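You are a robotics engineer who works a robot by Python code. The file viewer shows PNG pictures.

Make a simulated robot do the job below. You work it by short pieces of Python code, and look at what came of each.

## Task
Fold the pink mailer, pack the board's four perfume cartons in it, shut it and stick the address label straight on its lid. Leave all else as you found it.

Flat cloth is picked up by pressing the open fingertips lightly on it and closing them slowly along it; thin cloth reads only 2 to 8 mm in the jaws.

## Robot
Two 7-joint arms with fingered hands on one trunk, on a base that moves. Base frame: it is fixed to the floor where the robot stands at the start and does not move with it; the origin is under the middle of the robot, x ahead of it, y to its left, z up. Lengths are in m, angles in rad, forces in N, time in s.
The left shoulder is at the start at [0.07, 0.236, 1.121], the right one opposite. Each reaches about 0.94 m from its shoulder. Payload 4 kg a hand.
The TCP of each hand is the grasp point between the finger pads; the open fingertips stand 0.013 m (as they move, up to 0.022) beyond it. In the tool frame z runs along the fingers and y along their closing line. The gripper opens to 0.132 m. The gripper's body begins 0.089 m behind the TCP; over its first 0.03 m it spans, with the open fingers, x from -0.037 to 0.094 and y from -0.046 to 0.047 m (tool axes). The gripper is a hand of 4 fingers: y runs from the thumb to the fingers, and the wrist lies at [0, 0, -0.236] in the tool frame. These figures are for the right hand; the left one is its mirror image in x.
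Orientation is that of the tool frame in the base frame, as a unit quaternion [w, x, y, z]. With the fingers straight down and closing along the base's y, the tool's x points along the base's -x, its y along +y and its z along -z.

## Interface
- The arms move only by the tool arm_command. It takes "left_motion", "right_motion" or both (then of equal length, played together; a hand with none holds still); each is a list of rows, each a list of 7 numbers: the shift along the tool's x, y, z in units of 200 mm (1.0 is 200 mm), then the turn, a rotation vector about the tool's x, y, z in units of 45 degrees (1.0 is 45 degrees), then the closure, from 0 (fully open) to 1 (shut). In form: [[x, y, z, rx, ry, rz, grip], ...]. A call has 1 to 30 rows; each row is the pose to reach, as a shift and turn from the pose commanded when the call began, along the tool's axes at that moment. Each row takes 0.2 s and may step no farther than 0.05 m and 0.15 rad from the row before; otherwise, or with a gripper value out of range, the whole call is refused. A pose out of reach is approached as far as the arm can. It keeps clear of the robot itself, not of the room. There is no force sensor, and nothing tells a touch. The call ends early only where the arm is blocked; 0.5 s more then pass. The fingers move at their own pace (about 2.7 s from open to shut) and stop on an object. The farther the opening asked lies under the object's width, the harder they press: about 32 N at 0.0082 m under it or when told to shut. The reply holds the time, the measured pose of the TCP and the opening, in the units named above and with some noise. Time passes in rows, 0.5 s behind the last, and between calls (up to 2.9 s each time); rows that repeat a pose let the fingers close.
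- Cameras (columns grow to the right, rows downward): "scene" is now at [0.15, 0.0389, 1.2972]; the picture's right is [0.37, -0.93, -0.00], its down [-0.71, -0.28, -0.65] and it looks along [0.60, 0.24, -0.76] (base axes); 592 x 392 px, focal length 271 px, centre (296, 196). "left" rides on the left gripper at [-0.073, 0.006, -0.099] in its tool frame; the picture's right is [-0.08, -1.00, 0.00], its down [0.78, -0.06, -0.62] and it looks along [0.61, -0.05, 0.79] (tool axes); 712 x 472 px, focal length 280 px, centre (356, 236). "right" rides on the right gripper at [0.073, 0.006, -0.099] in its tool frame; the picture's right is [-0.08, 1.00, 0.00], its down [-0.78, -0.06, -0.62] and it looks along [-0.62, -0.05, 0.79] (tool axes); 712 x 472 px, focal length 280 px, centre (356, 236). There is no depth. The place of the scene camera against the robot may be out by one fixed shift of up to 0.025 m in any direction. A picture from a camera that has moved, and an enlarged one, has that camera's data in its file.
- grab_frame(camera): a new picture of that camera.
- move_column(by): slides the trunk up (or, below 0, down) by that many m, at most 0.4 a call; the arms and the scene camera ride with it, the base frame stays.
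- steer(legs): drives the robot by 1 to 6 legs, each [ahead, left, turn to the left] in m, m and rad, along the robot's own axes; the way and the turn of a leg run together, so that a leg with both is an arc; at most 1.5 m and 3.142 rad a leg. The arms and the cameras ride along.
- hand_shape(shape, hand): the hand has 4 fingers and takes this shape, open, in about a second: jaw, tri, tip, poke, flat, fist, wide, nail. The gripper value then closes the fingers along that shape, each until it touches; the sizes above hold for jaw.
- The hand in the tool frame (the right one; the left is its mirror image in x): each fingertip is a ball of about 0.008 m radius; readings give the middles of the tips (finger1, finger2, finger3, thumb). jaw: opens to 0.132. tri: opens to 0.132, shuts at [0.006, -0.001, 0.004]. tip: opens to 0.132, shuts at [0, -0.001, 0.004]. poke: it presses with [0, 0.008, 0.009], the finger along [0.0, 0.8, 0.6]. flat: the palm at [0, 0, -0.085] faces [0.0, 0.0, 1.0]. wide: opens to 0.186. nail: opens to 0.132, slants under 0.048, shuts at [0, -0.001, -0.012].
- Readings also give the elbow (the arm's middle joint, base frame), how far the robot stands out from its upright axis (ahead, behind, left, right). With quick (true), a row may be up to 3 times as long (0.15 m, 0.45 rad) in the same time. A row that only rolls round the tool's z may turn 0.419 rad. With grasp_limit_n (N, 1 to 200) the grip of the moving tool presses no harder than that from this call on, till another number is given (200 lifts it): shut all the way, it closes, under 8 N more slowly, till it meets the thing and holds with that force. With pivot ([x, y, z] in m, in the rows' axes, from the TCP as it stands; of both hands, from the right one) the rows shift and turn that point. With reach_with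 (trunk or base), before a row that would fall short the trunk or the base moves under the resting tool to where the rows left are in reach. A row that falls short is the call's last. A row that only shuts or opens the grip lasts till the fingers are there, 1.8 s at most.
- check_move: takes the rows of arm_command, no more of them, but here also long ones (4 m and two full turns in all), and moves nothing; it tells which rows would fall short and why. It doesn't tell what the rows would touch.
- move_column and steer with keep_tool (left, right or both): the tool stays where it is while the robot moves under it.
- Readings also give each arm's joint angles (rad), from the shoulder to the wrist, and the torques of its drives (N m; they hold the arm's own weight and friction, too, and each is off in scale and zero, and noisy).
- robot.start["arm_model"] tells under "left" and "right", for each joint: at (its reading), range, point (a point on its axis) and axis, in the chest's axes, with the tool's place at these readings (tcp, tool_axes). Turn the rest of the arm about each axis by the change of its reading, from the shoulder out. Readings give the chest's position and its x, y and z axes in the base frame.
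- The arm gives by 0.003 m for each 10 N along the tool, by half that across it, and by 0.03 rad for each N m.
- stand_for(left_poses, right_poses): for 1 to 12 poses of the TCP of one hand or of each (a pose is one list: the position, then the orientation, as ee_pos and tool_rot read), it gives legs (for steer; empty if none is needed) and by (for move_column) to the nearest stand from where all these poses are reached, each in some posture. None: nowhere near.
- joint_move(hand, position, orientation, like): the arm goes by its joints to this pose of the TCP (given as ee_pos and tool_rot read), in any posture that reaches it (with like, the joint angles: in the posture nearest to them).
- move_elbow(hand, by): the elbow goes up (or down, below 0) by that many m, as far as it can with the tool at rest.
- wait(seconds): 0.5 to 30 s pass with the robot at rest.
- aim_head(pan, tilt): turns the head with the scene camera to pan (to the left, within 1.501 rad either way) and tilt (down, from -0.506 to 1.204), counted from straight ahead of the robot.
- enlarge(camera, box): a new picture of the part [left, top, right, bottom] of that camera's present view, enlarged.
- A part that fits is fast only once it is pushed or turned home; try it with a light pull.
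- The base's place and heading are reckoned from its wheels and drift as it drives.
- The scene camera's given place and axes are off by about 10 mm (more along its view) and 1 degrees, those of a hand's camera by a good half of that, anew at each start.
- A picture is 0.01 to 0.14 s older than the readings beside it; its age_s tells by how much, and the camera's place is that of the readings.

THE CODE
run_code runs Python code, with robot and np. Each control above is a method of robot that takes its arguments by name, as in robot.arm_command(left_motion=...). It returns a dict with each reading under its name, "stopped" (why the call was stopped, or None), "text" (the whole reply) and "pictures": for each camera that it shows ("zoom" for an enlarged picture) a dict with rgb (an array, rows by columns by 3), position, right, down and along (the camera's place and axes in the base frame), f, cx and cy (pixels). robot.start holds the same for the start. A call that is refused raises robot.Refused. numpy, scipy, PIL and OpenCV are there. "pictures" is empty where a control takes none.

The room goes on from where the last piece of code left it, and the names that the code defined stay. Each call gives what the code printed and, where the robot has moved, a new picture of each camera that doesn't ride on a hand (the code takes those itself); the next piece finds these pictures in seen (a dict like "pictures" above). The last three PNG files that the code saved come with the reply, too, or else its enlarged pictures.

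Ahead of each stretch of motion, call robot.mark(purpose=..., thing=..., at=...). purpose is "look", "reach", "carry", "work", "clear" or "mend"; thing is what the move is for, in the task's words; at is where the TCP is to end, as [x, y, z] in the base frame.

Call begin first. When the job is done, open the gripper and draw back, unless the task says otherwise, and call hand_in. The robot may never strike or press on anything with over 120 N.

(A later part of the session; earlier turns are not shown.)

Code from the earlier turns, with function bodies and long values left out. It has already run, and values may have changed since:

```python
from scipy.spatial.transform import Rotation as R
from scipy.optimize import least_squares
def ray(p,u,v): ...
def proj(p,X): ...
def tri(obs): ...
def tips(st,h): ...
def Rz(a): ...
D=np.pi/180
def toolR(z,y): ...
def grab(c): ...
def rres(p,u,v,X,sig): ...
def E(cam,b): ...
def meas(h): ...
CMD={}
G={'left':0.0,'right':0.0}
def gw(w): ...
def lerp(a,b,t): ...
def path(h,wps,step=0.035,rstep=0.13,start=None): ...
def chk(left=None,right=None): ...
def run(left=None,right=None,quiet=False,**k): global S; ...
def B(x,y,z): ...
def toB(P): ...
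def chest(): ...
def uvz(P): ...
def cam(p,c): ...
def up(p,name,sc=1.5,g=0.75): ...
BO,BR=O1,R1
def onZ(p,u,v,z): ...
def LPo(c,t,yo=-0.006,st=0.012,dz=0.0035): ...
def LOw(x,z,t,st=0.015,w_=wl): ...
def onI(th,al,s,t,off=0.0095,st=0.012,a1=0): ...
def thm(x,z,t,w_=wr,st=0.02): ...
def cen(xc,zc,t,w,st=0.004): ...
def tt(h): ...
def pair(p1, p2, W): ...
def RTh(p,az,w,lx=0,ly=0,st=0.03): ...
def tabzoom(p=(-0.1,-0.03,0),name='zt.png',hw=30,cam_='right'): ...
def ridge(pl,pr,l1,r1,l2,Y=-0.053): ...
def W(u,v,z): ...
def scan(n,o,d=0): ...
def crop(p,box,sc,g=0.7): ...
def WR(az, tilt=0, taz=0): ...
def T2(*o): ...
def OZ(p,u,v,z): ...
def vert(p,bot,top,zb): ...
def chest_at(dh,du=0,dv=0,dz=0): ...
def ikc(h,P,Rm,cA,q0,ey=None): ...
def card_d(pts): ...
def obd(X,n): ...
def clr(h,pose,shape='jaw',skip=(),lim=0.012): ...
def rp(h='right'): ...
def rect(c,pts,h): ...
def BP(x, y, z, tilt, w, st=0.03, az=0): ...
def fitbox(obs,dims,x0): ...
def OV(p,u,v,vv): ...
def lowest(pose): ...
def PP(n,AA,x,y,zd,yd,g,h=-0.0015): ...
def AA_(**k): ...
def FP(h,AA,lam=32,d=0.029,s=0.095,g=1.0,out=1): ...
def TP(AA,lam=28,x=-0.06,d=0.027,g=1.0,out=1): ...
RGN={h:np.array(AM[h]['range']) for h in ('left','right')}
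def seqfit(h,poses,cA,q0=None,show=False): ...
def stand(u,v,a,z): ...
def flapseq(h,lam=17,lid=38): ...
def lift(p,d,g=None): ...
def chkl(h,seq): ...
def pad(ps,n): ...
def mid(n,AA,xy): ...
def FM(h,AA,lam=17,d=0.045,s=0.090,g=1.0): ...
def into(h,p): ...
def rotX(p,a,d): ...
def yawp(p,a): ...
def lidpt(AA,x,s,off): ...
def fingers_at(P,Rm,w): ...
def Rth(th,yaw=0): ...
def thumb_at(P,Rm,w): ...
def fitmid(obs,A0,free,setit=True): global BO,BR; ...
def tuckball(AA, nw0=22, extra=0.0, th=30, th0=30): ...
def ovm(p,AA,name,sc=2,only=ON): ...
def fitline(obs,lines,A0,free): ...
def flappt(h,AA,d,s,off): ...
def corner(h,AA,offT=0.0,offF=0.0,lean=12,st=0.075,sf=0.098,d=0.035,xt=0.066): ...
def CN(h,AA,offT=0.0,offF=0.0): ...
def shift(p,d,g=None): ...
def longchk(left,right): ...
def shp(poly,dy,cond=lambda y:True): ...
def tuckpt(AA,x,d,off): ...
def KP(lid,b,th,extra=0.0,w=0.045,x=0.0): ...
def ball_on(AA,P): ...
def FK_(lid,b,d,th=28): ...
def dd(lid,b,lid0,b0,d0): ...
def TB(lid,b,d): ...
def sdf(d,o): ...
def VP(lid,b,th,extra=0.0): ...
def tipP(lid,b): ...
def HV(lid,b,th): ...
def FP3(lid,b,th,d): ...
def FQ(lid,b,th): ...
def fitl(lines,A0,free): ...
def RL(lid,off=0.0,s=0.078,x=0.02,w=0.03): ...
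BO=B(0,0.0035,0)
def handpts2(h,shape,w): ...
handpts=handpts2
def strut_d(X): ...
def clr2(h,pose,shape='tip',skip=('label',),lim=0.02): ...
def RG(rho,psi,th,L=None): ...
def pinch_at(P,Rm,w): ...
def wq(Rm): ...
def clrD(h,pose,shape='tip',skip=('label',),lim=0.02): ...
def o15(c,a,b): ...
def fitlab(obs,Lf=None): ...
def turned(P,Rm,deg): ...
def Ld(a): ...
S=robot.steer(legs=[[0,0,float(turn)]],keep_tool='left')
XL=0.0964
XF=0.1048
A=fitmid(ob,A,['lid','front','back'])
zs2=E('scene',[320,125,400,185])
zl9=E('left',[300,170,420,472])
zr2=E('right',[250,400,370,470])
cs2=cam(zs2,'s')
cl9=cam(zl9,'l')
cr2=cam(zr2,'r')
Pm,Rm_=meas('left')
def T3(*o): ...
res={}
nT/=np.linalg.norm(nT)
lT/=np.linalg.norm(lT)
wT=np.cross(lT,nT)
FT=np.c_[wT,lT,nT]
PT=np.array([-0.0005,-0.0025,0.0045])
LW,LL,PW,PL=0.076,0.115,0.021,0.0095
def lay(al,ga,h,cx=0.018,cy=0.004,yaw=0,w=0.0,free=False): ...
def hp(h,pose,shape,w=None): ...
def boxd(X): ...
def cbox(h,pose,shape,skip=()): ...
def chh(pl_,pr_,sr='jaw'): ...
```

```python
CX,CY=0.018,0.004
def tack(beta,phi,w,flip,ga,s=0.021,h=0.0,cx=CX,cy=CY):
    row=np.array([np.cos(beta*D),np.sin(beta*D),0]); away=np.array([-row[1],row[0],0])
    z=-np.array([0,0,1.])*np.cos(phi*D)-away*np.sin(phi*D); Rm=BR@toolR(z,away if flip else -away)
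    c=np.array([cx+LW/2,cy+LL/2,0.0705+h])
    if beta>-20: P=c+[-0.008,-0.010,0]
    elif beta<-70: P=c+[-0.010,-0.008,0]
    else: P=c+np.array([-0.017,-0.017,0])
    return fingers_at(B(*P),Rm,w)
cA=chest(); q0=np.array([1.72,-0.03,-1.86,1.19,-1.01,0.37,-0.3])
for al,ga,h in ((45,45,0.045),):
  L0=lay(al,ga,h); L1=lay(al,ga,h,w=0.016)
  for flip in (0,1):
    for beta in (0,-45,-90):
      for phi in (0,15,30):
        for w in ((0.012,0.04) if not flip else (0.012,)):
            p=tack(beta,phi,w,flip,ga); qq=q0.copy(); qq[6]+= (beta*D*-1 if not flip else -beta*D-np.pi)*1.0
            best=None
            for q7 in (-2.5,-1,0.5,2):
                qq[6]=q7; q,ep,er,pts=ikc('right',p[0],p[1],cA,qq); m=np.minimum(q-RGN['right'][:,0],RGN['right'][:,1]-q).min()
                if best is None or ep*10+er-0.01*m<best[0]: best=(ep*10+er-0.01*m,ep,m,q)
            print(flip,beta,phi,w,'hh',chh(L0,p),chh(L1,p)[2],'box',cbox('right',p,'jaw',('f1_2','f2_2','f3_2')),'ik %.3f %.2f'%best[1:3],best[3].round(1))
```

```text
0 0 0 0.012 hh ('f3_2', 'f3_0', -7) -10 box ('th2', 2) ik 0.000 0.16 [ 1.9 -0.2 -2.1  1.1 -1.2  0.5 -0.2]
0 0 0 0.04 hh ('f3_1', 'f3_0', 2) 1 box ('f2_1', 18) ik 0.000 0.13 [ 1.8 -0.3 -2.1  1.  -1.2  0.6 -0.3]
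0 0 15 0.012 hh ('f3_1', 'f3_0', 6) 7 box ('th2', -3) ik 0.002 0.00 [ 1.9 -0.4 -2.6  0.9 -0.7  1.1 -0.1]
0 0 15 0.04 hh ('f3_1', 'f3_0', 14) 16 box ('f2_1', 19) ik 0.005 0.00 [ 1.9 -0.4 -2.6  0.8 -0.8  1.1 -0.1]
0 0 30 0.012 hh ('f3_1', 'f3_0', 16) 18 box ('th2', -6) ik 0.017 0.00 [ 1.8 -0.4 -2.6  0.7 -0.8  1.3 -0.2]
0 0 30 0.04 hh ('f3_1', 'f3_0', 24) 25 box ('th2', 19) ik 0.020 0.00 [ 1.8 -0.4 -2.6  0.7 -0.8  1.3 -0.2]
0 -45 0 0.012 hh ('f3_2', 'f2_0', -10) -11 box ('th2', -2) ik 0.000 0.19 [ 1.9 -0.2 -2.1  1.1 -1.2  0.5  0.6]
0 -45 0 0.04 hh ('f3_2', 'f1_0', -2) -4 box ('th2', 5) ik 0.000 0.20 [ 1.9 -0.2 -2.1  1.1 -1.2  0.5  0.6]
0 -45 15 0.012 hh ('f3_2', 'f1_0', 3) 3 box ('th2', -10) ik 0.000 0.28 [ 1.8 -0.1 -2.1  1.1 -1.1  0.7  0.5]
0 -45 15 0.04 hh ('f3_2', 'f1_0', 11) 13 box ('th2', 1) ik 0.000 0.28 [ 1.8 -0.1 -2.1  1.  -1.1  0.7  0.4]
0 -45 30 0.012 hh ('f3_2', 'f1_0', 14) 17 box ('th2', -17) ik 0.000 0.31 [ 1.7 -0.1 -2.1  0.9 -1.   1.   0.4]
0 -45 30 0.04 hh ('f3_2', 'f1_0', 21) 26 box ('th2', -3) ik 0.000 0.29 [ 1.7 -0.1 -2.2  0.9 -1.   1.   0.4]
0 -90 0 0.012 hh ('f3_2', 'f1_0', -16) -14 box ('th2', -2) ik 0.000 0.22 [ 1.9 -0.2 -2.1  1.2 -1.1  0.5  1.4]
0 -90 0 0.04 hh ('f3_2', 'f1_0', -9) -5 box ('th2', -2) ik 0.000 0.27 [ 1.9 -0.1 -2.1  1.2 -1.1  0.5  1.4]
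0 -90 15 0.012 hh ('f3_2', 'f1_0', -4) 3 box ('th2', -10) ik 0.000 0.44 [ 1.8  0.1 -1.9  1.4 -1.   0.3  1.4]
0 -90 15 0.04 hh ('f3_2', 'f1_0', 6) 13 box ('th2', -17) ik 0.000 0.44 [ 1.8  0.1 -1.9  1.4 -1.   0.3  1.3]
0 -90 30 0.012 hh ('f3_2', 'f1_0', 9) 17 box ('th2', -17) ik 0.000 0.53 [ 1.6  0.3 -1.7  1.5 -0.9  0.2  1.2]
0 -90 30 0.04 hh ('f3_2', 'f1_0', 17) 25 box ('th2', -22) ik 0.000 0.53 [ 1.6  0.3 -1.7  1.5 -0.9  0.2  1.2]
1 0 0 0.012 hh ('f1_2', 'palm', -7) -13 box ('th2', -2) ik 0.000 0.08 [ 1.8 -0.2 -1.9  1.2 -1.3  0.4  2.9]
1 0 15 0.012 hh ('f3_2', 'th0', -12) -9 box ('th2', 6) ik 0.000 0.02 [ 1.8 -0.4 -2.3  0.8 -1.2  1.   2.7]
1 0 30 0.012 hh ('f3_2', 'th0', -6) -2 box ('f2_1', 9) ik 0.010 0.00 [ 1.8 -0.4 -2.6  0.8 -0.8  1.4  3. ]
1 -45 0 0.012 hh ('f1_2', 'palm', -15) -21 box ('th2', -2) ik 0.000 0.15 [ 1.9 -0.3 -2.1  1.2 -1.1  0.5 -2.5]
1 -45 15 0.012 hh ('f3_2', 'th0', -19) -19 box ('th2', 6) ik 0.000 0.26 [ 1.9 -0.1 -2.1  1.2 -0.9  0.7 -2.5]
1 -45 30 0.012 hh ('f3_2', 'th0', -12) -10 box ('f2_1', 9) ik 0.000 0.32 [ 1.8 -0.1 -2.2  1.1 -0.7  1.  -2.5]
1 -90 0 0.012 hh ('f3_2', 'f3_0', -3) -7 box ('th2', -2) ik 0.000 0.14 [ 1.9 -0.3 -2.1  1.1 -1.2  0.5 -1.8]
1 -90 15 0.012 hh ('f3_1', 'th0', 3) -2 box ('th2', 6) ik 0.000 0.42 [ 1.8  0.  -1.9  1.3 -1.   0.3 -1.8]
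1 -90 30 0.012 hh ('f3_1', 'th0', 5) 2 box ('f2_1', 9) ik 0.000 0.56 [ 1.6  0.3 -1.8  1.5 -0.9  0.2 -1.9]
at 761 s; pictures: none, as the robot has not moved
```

```python
AL,GA=45,40
def tack2(h=0.0,beta=-25,phi=25,w=0.045,dx=0,dy=0):
    row=np.array([np.cos(beta*D),np.sin(beta*D),0]); away=np.array([-row[1],row[0],0])
    z=-np.array([0,0,1.])*np.cos(phi*D)-away*np.sin(phi*D); Rm=BR@toolR(z,-away)
    return fingers_at(B(CX+LW/2-0.009+dx,CY+LL/2-0.020+dy,0.0705+h),Rm,w)
T0=tack2(); print(chh(lay(AL,GA,0.047),T0),chh(lay(AL,GA,0.047,w=0.016),T0),cbox('right',T0,'jaw',('f1_2','f2_2','f3_2')),cbox('left',lay(AL,GA,0.047,w=0.016),'tip'))
LH=lay(AL,GA,0.115,cx=CX-0.005); RH=shift(lift(T0,0.055),(0.035,-0.005,0.0))
print(toB(LH[0]),toB(RH[0]),uvz(RH[0]),chh(LH,RH))
rmid=lerp((CMD['right'][0],CMD['right'][1],G['right']),RH,0.35)
pR=path('right',[(W(0.55,-0.13,0.945),rmid[1],rmid[2],0.03),(*RH,0.02)])
pL=path('left',[(LH[0],LH[1],1.0,0.012)])
print(len(pL),len(pR))
for i,p in enumerate(pR): print(uvz(p[0]),clr('right',p,'jaw',('label',),0.06),chh(pL[min(i,len(pL)-1)],p))
chk(pL,pR); seqfit('right',[pR[5],RH,T0],chest(),show=True); seqfit('left',[LH,lay(AL,GA,0.047)],chest(),show=True);
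```

```text
('f3_2', 'f2_0', 21) ('f3_1', 'f3_0', 24) ('th2', 10) ('th0', 10)
[ 0.0144 -0.0148  0.1798] [0.1045 0.0847 0.1119] [ 0.656 -0.002  0.865] ('f3_2', 'f3_0', 46)
9 16
[ 0.538 -0.277  0.95 ] [('card', 'th1', 40)] ('f1_2', 'block', 263)
[ 0.541 -0.248  0.949] [('card', 'th1', 36)] ('f1_2', 'block', 232)
[ 0.543 -0.218  0.948] [('card', 'th1', 33)] ('f1_2', 'block', 203)
[ 0.545 -0.189  0.947] [('card', 'th0', 32)] ('f1_2', 'block', 173)
[ 0.548 -0.159  0.946] [('card', 'th0', 44)] ('f1_2', 'block', 145)
[ 0.55  -0.13   0.945] [] ('f1_2', 'block', 119)
[ 0.561 -0.117  0.937] [] ('f1_2', 'block', 105)
[ 0.571 -0.104  0.929] [] ('f1_2', 'block', 96)
[ 0.582 -0.092  0.921] [('card', 'cam', 52)] ('f1_2', 'f3_0', 93)
[ 0.593 -0.079  0.913] [('card', 'cam', 47)] ('f1_2', 'f3_0', 82)
[ 0.603 -0.066  0.905] [('card', 'cam', 47)] ('f3_2', 'f3_0', 71)
[ 0.614 -0.053  0.897] [('card', 'cam', 52)] ('f3_2', 'f3_0', 58)
[ 0.624 -0.041  0.889] [] ('f3_2', 'f3_0', 48)
[ 0.635 -0.028  0.881] [] ('f3_2', 'f3_0', 42)
[ 0.646 -0.015  0.873] [] ('f3_2', 'f3_0', 41)
[ 0.656 -0.002  0.865] [] ('f3_2', 'f3_0', 46)
every row is in reach
left fingertips at the last pose, as now bent (base frame): [[0.507, 0.258, 1.006], [0.476, 0.257, 0.935], [0.538, 0.275, 0.976], [0.467, 0.258, 0.925]]
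right fingertips at the last pose, as now bent (base frame): [[0.591, 0.224, 0.869], [0.585, 0.246, 0.869], [0.58, 0.268, 0.869], [0.628, 0.256, 0.851]]
[ 2.22  0.33 -2.06  1.86 -1.09  0.67  0.28] err 0.0000 0.000 elb [ 0.514 -0.412  1.331] wr [ 0.589 -0.135  1.178]
[ 1.88 -0.23 -2.54  0.81 -0.76  1.33  0.19] err 0.0000 0.000 elb [ 0.515 -0.224  1.214] wr [ 0.755 -0.019  1.079]
[ 1.78 -0.3  -2.53  0.75 -0.71  1.26  0.28] err 0.0000 0.000 elb [ 0.507 -0.2    1.179] wr [0.727 0.02  1.03 ]
[ 1.21  1.02 -1.39  1.6  -0.77  1.13  1.37] err 0.0000 0.000 elb [0.226 0.376 1.07 ] wr [0.542 0.291 0.971]
[ 1.13  0.99 -1.45  1.54 -0.78  1.13  1.2 ] err 0.0000 0.000 elb [0.226 0.371 1.049] wr [0.525 0.295 0.903]
at 761 s; pictures: scene
```

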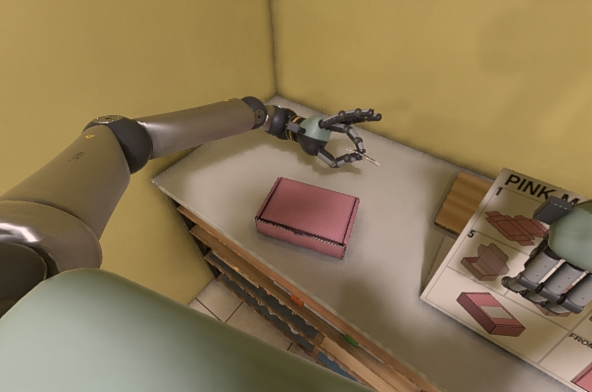

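```python
pR=path('right',[(W(0.535,-0.125,0.945),rmid[1],rmid[2],0.032),(*RH,0.021)])
robot.mark(purpose='carry',thing='address label',at=lay(AL,GA,0.047)[0].tolist())
run(pL,pR); print(S['left_fingertips'])
prH=grab('right'); plH=grab('left'); up(prH,'r.png',2); up(plH,'l.png',2)
zsH=E('scene',[240,130,400,265]); up(zsH,'a.png',2)
```

```text
t 764.8 chest [0.1632, -0.1323, 1.1368]
left box [ 0.013  -0.0154  0.1791] err(box)mm [-1.4 -0.6 -0.7] rot [-0.    -0.005  0.001] w 0.0001 elb uvz [0.223 0.384 1.088]
   q [1.319, 1.047, -1.571, 1.644, -0.565, 1.147, 1.485] tq [16.05, 2.74, 9.72, 0.9, 0.97, 0.97, -0.07]
right box [0.1063 0.0857 0.1116] err(box)mm [ 1.9  1.1 -0.3] rot [-0.003 -0.001 -0.001] w 0.044 elb uvz [ 0.51  -0.212  1.201]
   q [1.843, -0.26, -2.512, 0.719, -0.995, 1.34, -0.03] tq [24.62, 2.1, 2.51, -4.56, -0.14, 0.48, 0.22]
[[-0.0228, 0.0771, 0.0042], [-0.0004, 0.0035, 0.0054], [0.0223, 0.0771, 0.0043], [-0.0006, -0.0094, 0.0033]]
at 765 s; pictures: scene, r.png, l.png, a.png
```

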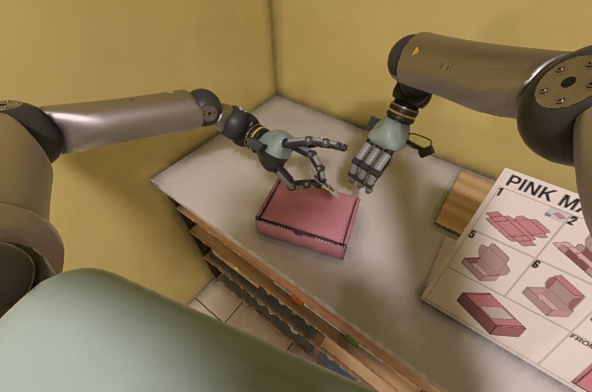

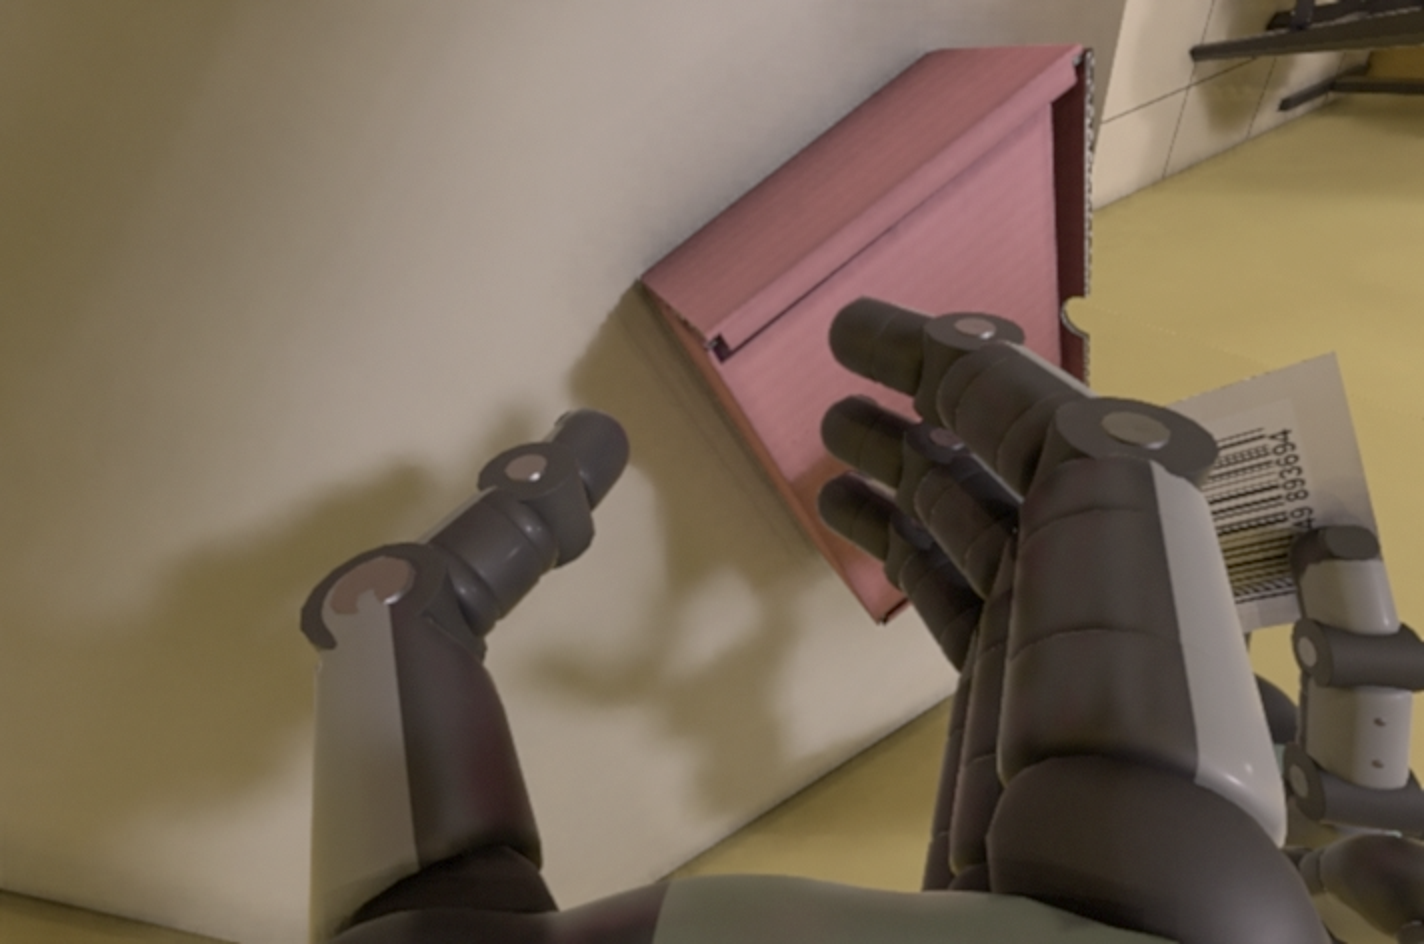

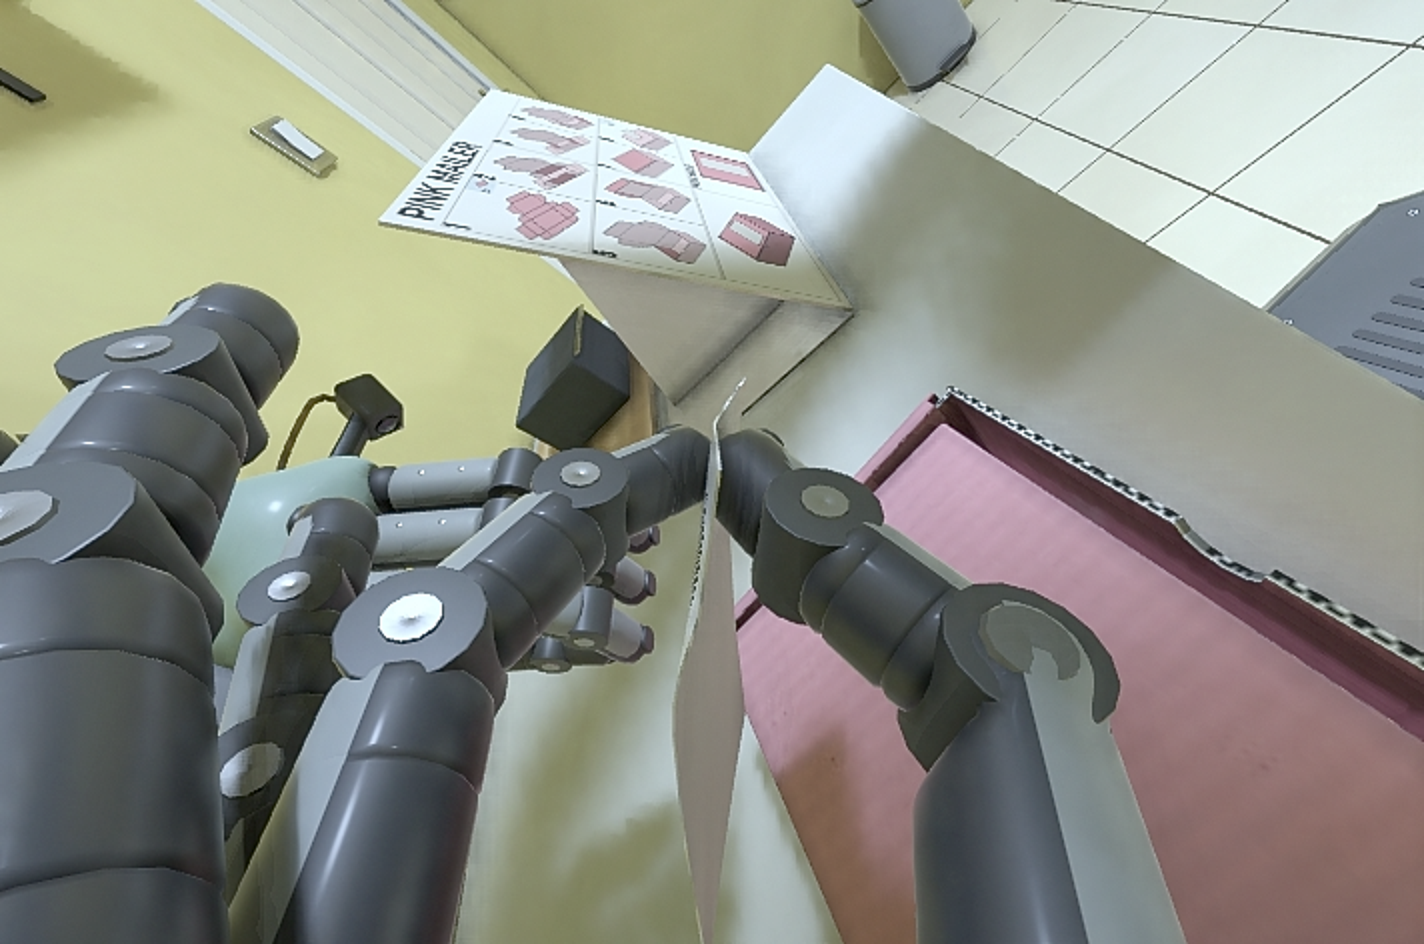

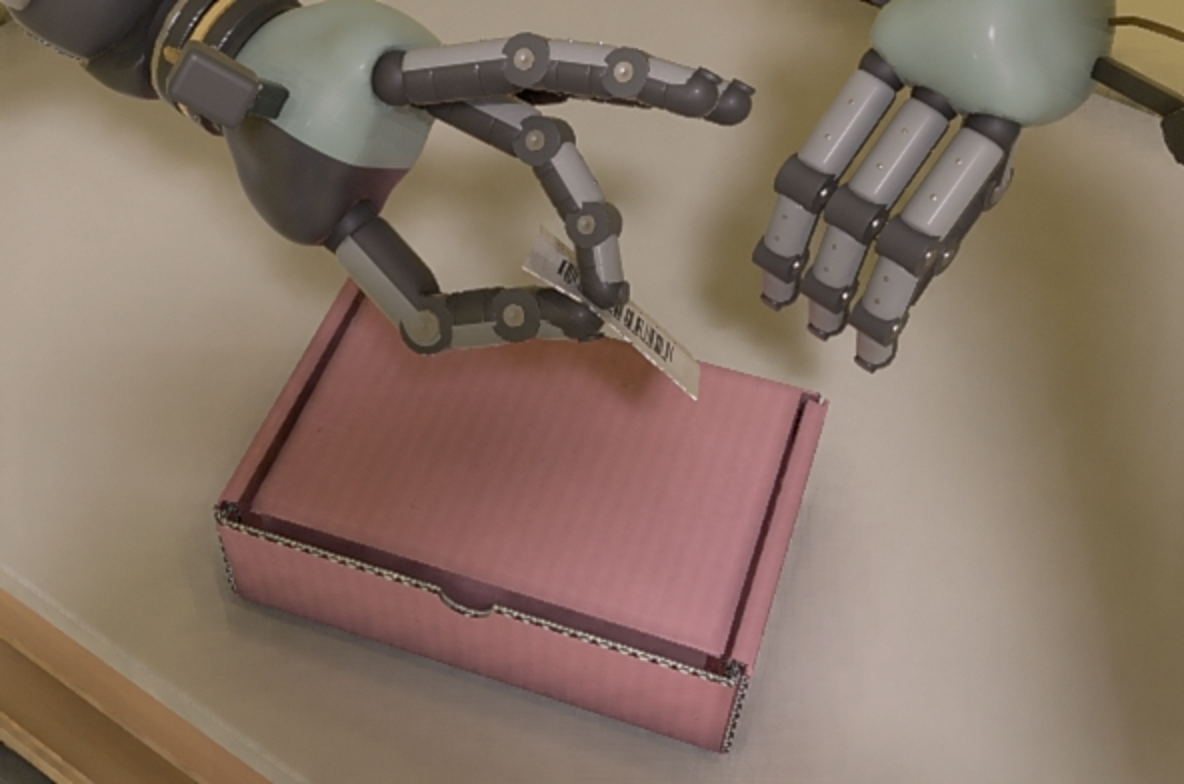

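```python
cR=cam(prH,'r'); cL=cam(plH,'l'); cS=cam(zsH,'s')
ob=[(('lid',(XL,0.131)),cR,722,362),(('lid',(XL,0.2649)),cR,1052,103),(('front',(XF,-0.1305)),cR,1090,52),(('base',(0.1077,0.0687)),cR,644,280),(('base',(0.1077,-0.0687)),cR,927,52),(('back',(-XF,0.131)),cR,879,622),(('front',(0.0109,-0.1305)),cR,1084,298),(('front',(-0.0109,-0.1305)),cR,1086,335),
    (('lid',(XL,0.2649)),cL,945,424),(('front',(XF,-0.1305)),cL,949,390),(('front',(0.0109,-0.1305)),cL,1178,519),(('front',(-0.0109,-0.1305)),cL,1273,573),(('lid',(XL,0.131)),cL,737,630)]
ob=[(a,b,c/2,d/2) for a,b,c,d in ob]
_=fitmid(ob[:8],A,['lid','front','back'],setit=False); _=fitmid(ob[8:12],A,['lid','front'],setit=False)
A=fitmid(ob[:12],A,['lid','front','back'])
ovm(cR,A,'or.png'); ovm(cL,A,'ol.png')
zlH=E('left',[300,170,420,472]); zrH=E('right',[570,160,712,330]); up(zrH,'a.png',2)
```

```text
shift [-7.  -0.8  0. ] dyaw 0.1 {'lid': 92.9, 'front': 84.2, 'back': 88.6} res [1.  0.2 0.6 1.5 1.1 0.3 0.7 0.4]
shift [-7.1 -5.2  0. ] dyaw 0.7 {'lid': 93.7, 'front': 84.7} res [0.  0.1 0.5 0.4]
shift [-7.  -0.7  0. ] dyaw -0.0 {'lid': 92.2, 'front': 82.2, 'back': 89.2} res [0.9 0.7 1.2 1.6 1.2 0.8 2.2 1.2 1.6 0.8 2.1 1.9]
at 765 s; pictures: or.png, ol.png, a.png
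```

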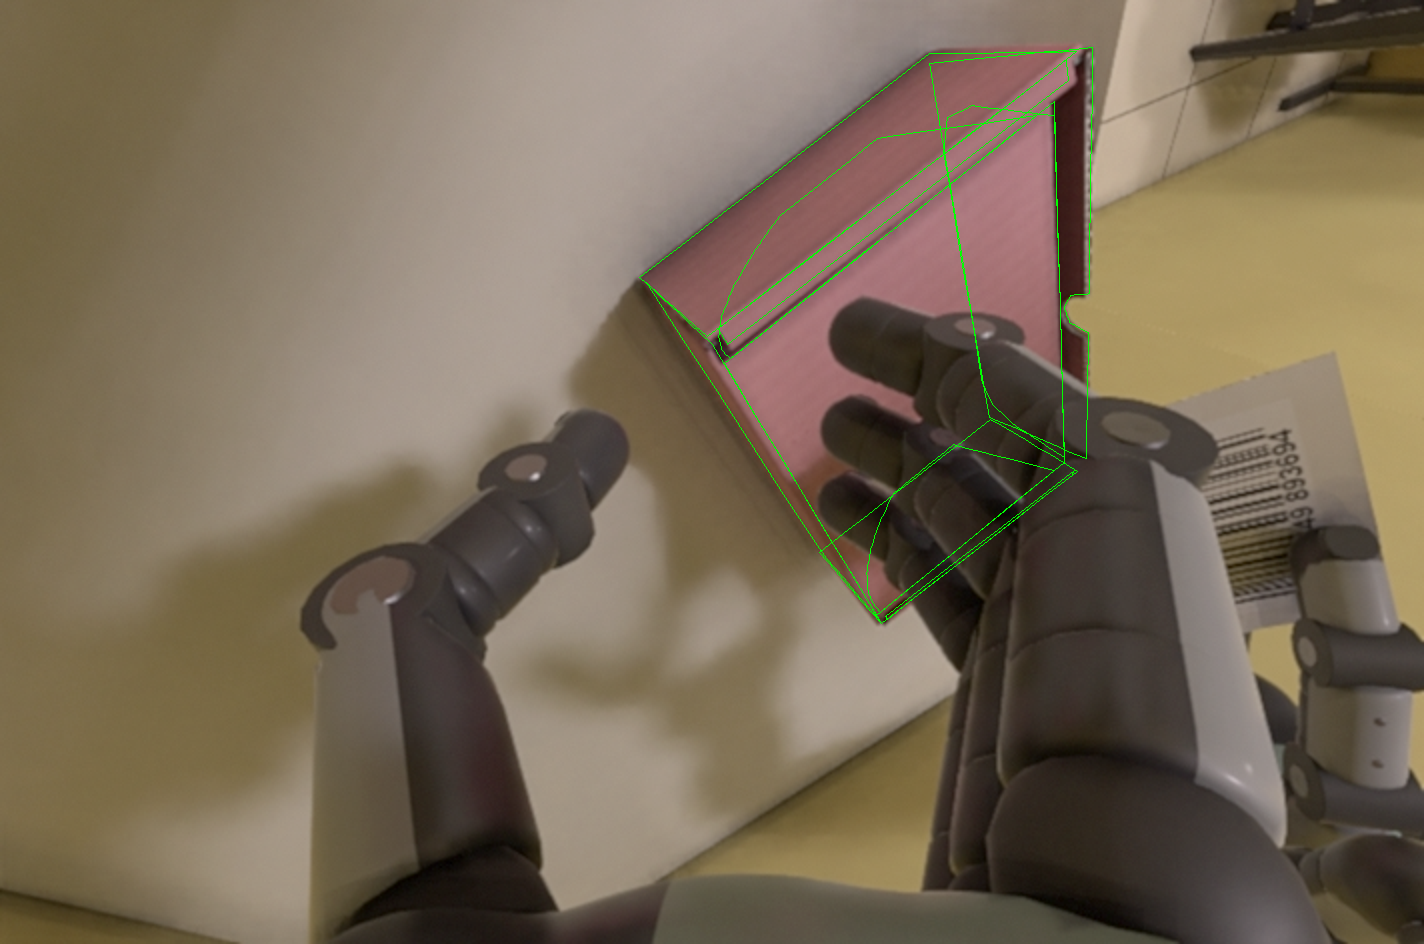

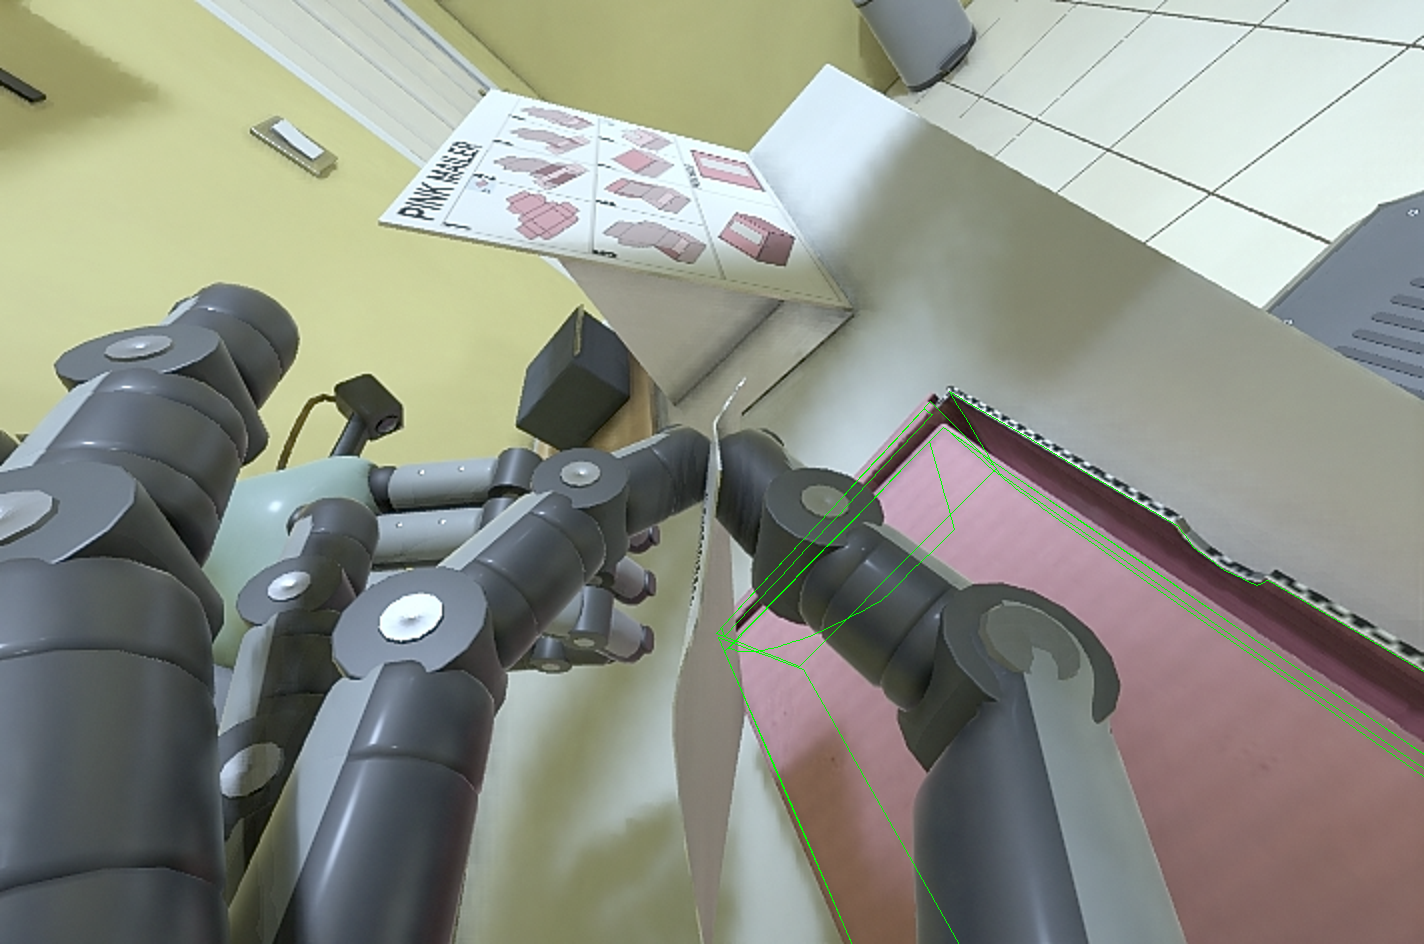

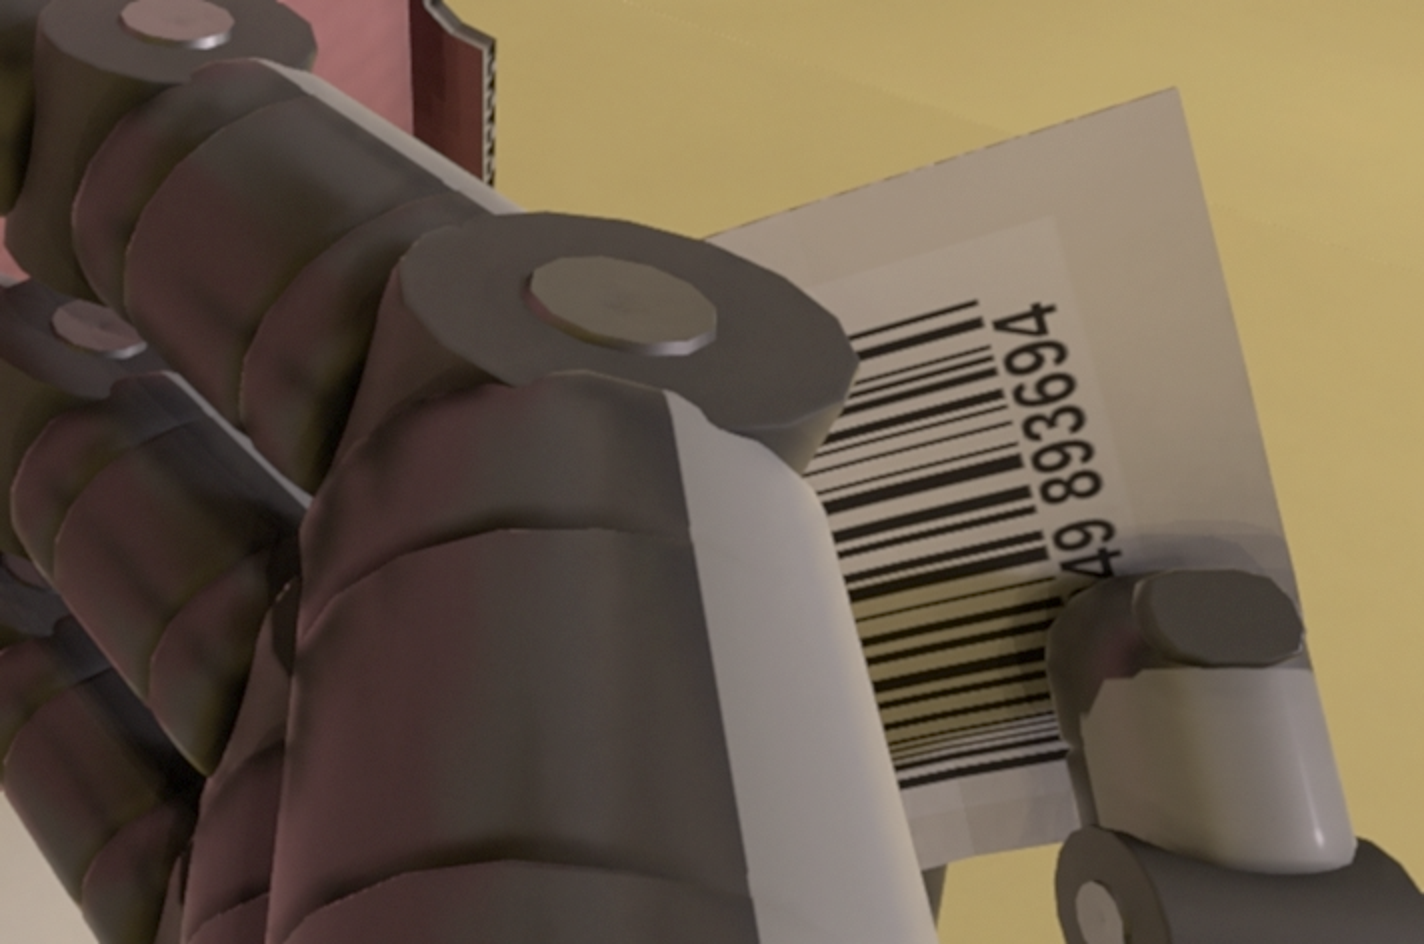

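```python
cRz=cam(zrH,'r'); Pm,Rm_=meas('left'); pin=Pm+Rm_@PT; Fw=Rm_@FT
def labpt(a,b): return pin+Fw[:,0]*(a-PW)+Fw[:,1]*(b-PL)
cor=np.array([labpt(0,0),labpt(LW,0),labpt(LW,LL),labpt(0,LL)])
print('model box',toB(cor).round(4)); print('R',(proj(cR,cor)*2).round(),'L',(proj(cL,cor)*2).round())
nr,r=T3((cL,744,378),(cRz,1177,87)); print('nr',toB(nr).round(4),r)
def on_ray_at(c,u,v,X0,dist,guess):
    o,d=ray(c,u/2,v/2); b=d@(o-X0); q=b*b-((o-X0)@(o-X0)-dist**2); ts=[-b+np.sqrt(max(q,0)),-b-np.sqrt(max(q,0))]
    return min([o+d*t for t in ts],key=lambda X:np.linalg.norm(X-guess))
nl=on_ray_at(cL,721,470,nr,LW*0.997,cor[0]); fr=on_ray_at(cL,745,705,nr,LL*0.997,cor[2])
print('nl',toB(nl).round(4),'fr',toB(fr).round(4),'angle at nr',np.arccos((nl-nr)@(fr-nr)/np.linalg.norm(nl-nr)/np.linalg.norm(fr-nr))/D)
print('nl,fr in right zoom',(proj(cRz,np.array([nl,nr+(fr-nr)*0.3,nr+(fr-nr)*0.4,nl+(fr-nr)*0.3,(nl+nr)/2]))*2).round())
def unroll(nl,nr,fr):
    w_=toB(nr)-toB(nl); l_=toB(fr)-toB(nr); n=np.cross(w_,l_); n/=np.linalg.norm(n)
    ax=np.cross(n,[0,0,1.]); a=np.arcsin(np.linalg.norm(ax)); Rt=R.from_rotvec(ax/np.linalg.norm(ax)*a).as_matrix()
    w2,l2=Rt@w_,Rt@l_; print('tilt %.1f gamma %.1f  yaw from width %.1f, from length %.1f'%(a/D,np.arctan2(n[0],n[1])/D,np.arctan2(w2[1],w2[0])/D,np.arctan2(-l2[0],l2[1])/D))
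unroll(nl,nr,fr); unroll(cor[0],cor[1],cor[2])
```

```text
model box [[ 0.0064 -0.0226  0.1914]
 [ 0.0733 -0.0335  0.1572]
 [ 0.057   0.0617  0.0948]
 [-0.01    0.0726  0.129 ]]
R [[1396.  601.]
 [1347.  324.]
 [ 845.  480.]
 [ 932.  661.]] L [[707. 471.]
 [746. 376.]
 [709. 696.]
 [663. 935.]]
nr [ 0.0683 -0.0322  0.1589] [0.0014, 0.0014]
nl [ 0.0011 -0.0253  0.1932] fr [0.0497 0.0546 0.0863] angle at nr 94.24646606643645
nl,fr in right zoom [[1373.  800.]
 [ 661.  208.]
 [ 512.  244.]
 [ 879.  825.]
 [1294.  467.]]
tilt 48.8 gamma 32.2  yaw from width 4.7, from length 0.5
tilt 44.8 gamma 39.8  yaw from width -0.0, from length -0.0
at 765 s; pictures: none, as the robot has not moved
```

```python
CY=0.0025
LT=shift(lay(AL,GA,0.094,cy=CY,yaw=-2),(0.005,0.005,0),1.0)
T0=tack2()
frT=(fr-Pm)@Rm_; nrT=(nr-Pm)@Rm_; nlT=(nl-Pm)@Rm_
def labc(p): return np.array([p[0]+p[1]@x for x in (nlT,nrT,frT,nlT+frT-nrT)])
print(toB(labc(LT)).round(4))
def camat(p0,c0,p1):
    M=p1[1]@p0[1].T; c=dict(c0); c['position']=p1[0]+M@(np.array(c0['position'])-p0[0])
    for k_ in ('right','down','along'): c[k_]=M@np.array(c0[k_])
    return c
def dlab(p,pr_):
    C=labc(p); g=np.array([C[0]+(C[1]-C[0])*a+(C[3]-C[0])*b for a in np.linspace(0,1,9) for b in np.linspace(0,1,13)])
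    Y,Rs,M=hp('right',pr_,'jaw'); return round((np.linalg.norm(g[:,None]-Y[None],axis=2)-Rs[None]).min()*1000)
for d in [(0.02,0,0.04),(0.025,-0.01,0.035),(0.03,-0.015,0.03),(0.015,0.0,0.03)]:
    p=shift(T0,d); c=camat(meas('right'),cR,p); print(d,chh(LT,p),dlab(LT,p),(proj(c,labc(LT)[2:])*2).round().tolist())
```

```text
[[ 0.0053 -0.0211  0.173 ]
 [ 0.072  -0.0304  0.1384]
 [ 0.0562  0.057   0.0659]
 [-0.0105  0.0663  0.1005]]
(0.02, 0, 0.04) ('f3_2', 'f3_0', 17) 13 [[737.0, 412.0], [844.0, 606.0]]
(0.025, -0.01, 0.035) ('f3_2', 'palm', 16) 5 [[725.0, 451.0], [833.0, 641.0]]
(0.03, -0.015, 0.03) ('f3_2', 'palm', 15) 1 [[726.0, 480.0], [834.0, 667.0]]
(0.015, 0.0, 0.03) ('f3_2', 'palm', 20) 5 [[746.0, 417.0], [858.0, 622.0]]
at 765 s; pictures: none, as the robot has not moved
```

```python
RP=shift(T0,(0.021,0.002,0.04))
pL=path('left',[(*LT,0.005)]); pR=path('right',[(*RP,0.008)])
print(len(pL),len(pR),[ (chh(pL[min(i,len(pL)-1)],p)[2],dlab(pL[min(i,len(pL)-1)],p)) for i,p in enumerate(pR)])
t=chk(pL,pR)
if 'every row' in t:
    run(pL,pR)
    prI=grab('right'); plI=grab('left'); up(prI,'r.png',2); up(plI,'l.png',2)
```

```text
5 5 [(40, 30), (34, 26), (28, 22), (23, 18), (18, 14)]
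every row is in reach
left fingertips at the last pose, as now bent (base frame): [[0.511, 0.256, 0.985], [0.48, 0.257, 0.914], [0.542, 0.273, 0.955], [0.471, 0.257, 0.904]]
right fingertips at the last pose, as now bent (base frame): [[0.551, 0.236, 0.862], [0.547, 0.259, 0.862], [0.542, 0.281, 0.861], [0.603, 0.272, 0.838]]
t 766.3 chest [0.1632, -0.132, 1.1368]
left box [ 0.0239 -0.0111  0.1597] err(box)mm [-0.6  0.1  0.9] rot [-0.    -0.001 -0.001] w 0.0001 elb uvz [0.24  0.372 1.086]
   q [1.333, 0.99, -1.628, 1.574, -0.588, 1.185, 1.415] tq [17.62, 3.39, 9.94, 1.05, 0.86, 0.89, -0.05]
right box [0.0828 0.0683 0.1022] err(box)mm [ 2.2 -0.8  0.1] rot [-0.003 -0.001 -0.001] w 0.044 elb uvz [ 0.503 -0.205  1.199]
   q [1.831, -0.281, -2.424, 0.745, -1.033, 1.262, 0.002] tq [24.72, 3.33, 3.1, -3.73, -0.29, 0.46, 0.24]
at 766 s; pictures: scene, r.png, l.png
```

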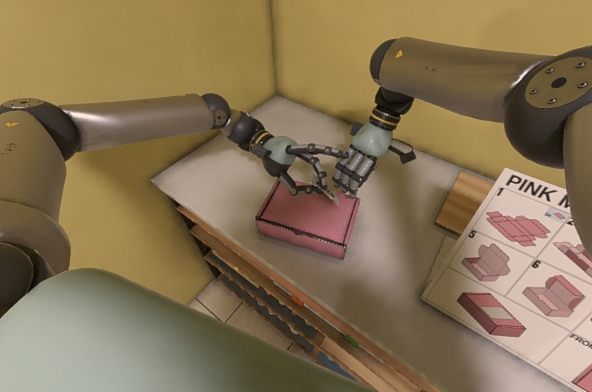

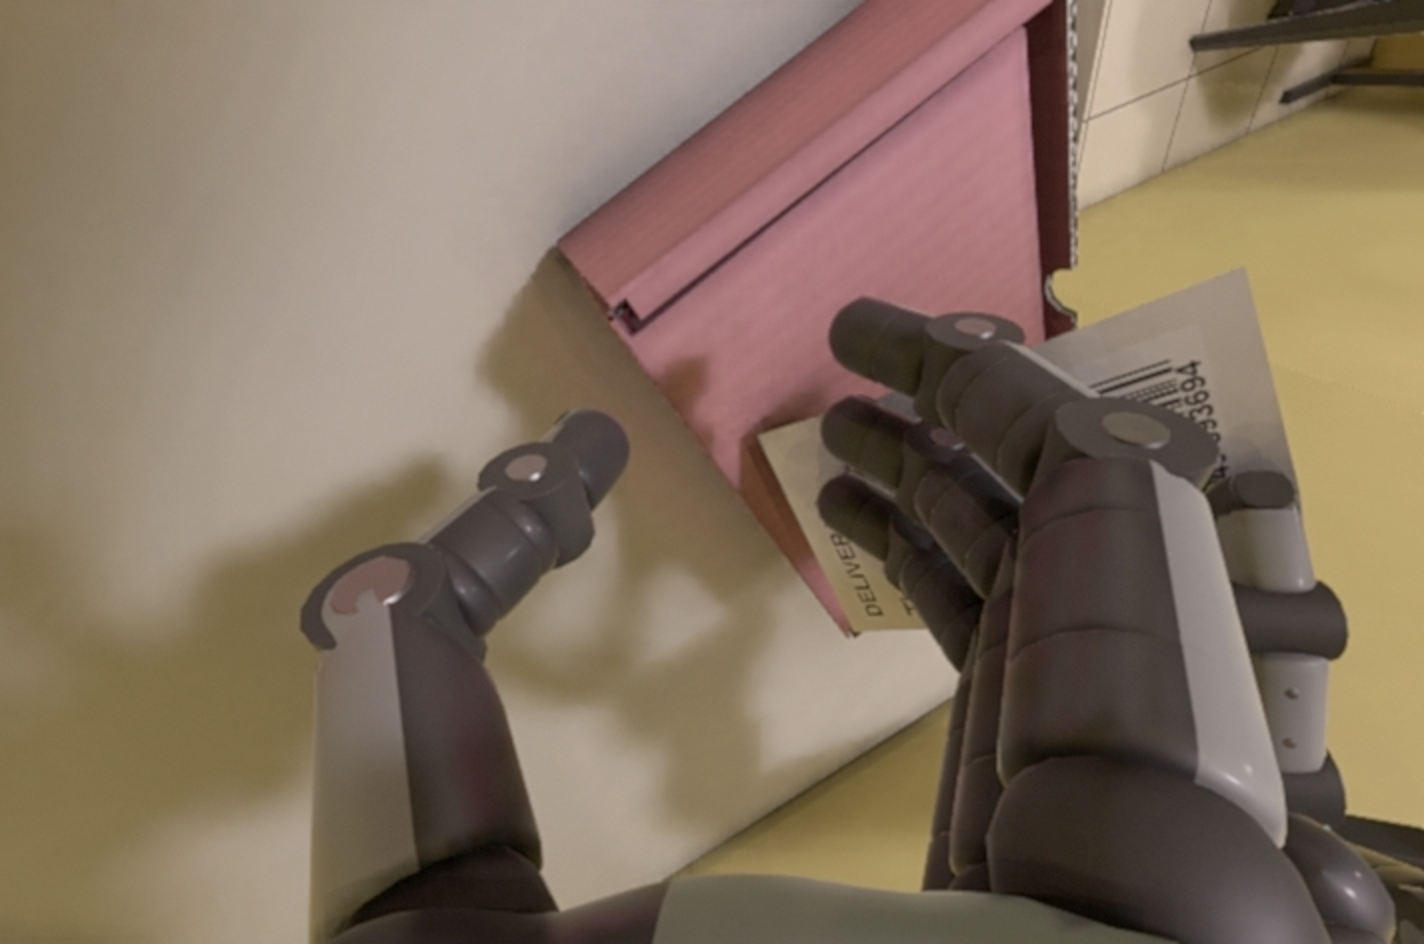

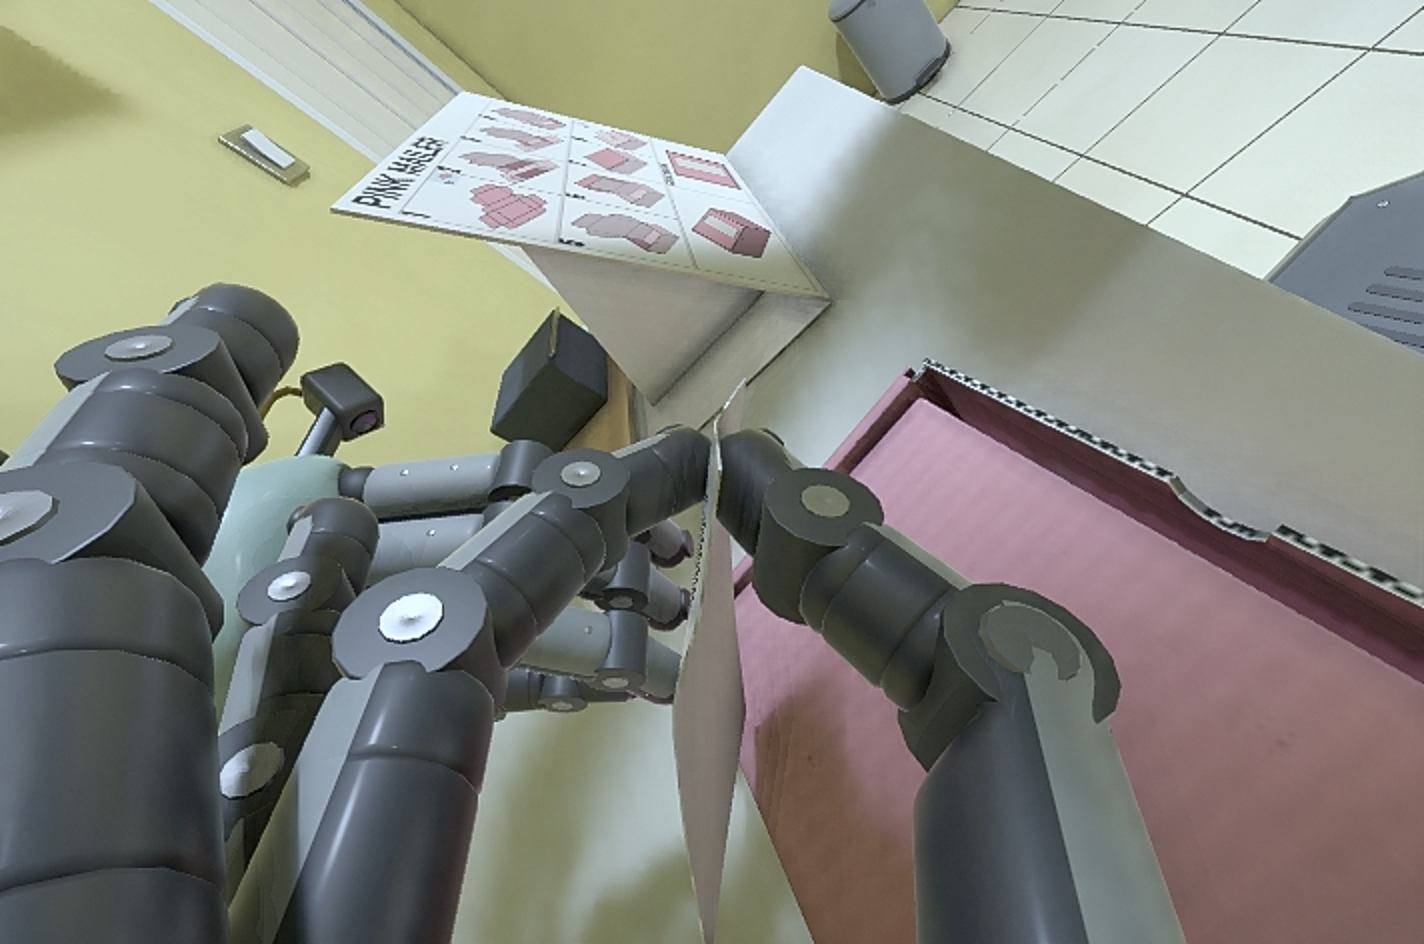

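```python
cR=cam(prI,'r'); cL=cam(plI,'l')
obsQ=[(cR,759,434,(1,1)),(cR,853,631,(0,1)),(cR,1244,267,(1,0)),(cL,746,379,(1,0)),(cL,721,470,(0,0)),(cL,746,708,(1,1)),(cL,709,962,(0,1))]
def fitsheet(obs,camshift=True):
    Pm,Rm_=meas('left'); F0=Rm_@FT; p0=Pm+Rm_@PT
    def pts(x):
        F=R.from_rotvec(x[3:6]).as_matrix()@F0; O=p0+x[:3]
        return {(i,j):O+F[:,0]*(i*LW-PW)+F[:,1]*(j*x[7]-PL)+F[:,2]*x[6]*(2*i-1)*(2*j-1) for i in (0,1) for j in (0,1)}
    def f(x):
        C=pts(x); r=[]
        for c,u,v,ij in obs: r+=rres(c,u/2,v/2,C[ij]+(x[8:11] if c is cL else 0),0.001 if v<944 else 0.003)
        return np.r_[r,x[6]/0.003,(x[7]-0.114)/0.001,x[8:11]/0.002]
    s=least_squares(f,np.r_[np.zeros(7),0.114,np.zeros(3)]); C=pts(s.x)
    print(s.x.round(4),np.linalg.norm(s.fun[:3*len(obs)].reshape(-1,3),axis=1).round(1)); print({k_:toB(v_).round(4).tolist() for k_,v_ in C.items()}); return C
C=fitsheet(obsQ)
unroll(C[0,0],C[1,0],C[1,1]); unroll(C[0,1],C[1,1],2*C[1,1]-C[1,0]); m0=(C[0,0]+C[0,1])/2; m1=(C[1,0]+C[1,1])/2; unroll(m0,m1,m1+(C[0,1]+C[1,1]-C[0,0]-C[1,0])/2)
print('hinge corner seen',toB(onZ(cR,634/2,335/2,0.0615)) if False else '')
print(proj(cR,np.array([mid('lid',A,(XL,0.131)),mid('lid',A,(XL,0.2649)),mid('back',A,(-XF,0.131))]))*2)
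```

```text
[-0.0047  0.0045 -0.0007 -0.0288  0.0761  0.0559 -0.001   0.1136  0.0001
 -0.0018  0.0004] [0.2 0.1 0.5 0.2 0.3 0.3 0.1]
{(0, 0): [0.0037, -0.0199, 0.1714], (0, 1): [-0.015, 0.07, 0.1045], (1, 0): [0.0709, -0.031, 0.1377], (1, 1): [0.0503, 0.0564, 0.068]}
tilt 49.2 gamma 34.7  yaw from width 1.2, from length 1.2
tilt 51.1 gamma 37.9  yaw from width 0.1, from length 0.1
tilt 49.3 gamma 37.2  yaw from width 0.4, from length 0.4
hinge corner seen 
[[ 636.3986  340.8341]
 [1029.1076   29.8377]
 [ 850.7216  635.0738]]
at 766 s; pictures: none, as the robot has not moved
```

```python
ua=np.array([-np.sin(37*D),-np.cos(37*D),0])
Lc=shift(LT,(0.005,0.003,-0.006))
wp=[Lc]+[shift(Lc,ua*a+[0,0,-b]) for a,b in ((0.013,0.018),(0.020,0.030),(0.024,0.041))]
pL=path('left',[(*p,0.007) for p in wp]); LF=wp[-1]
print(len(pL),[chh(p,RP)[2] for p in pL],[cbox('left',p,'tip') for p in pL[-2:]])
LFo=(LF[0],LF[1],gw(0.016)); print(cbox('left',LFo,'tip'),chh(LF,T0),chh(LFo,T0),[chh(LF,lerp(RP,T0,f))[2] for f in (0.25,0.5,0.75)])
chk(pL)
```

```text
10 [15, 11, 8, 7, 4, 3, 1, 2, 4, 6] [('th0', 18), ('th0', 12)]
('th0', 10) ('f3_2', 'f2_0', 16) ('f3_1', 'f3_0', 19) [4, 5, 9]
every row is in reach
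left fingertips at the last pose, as now bent (base frame): [[0.493, 0.254, 0.938], [0.462, 0.254, 0.867], [0.524, 0.27, 0.908], [0.453, 0.255, 0.857]]
at 766 s; pictures: scene
```

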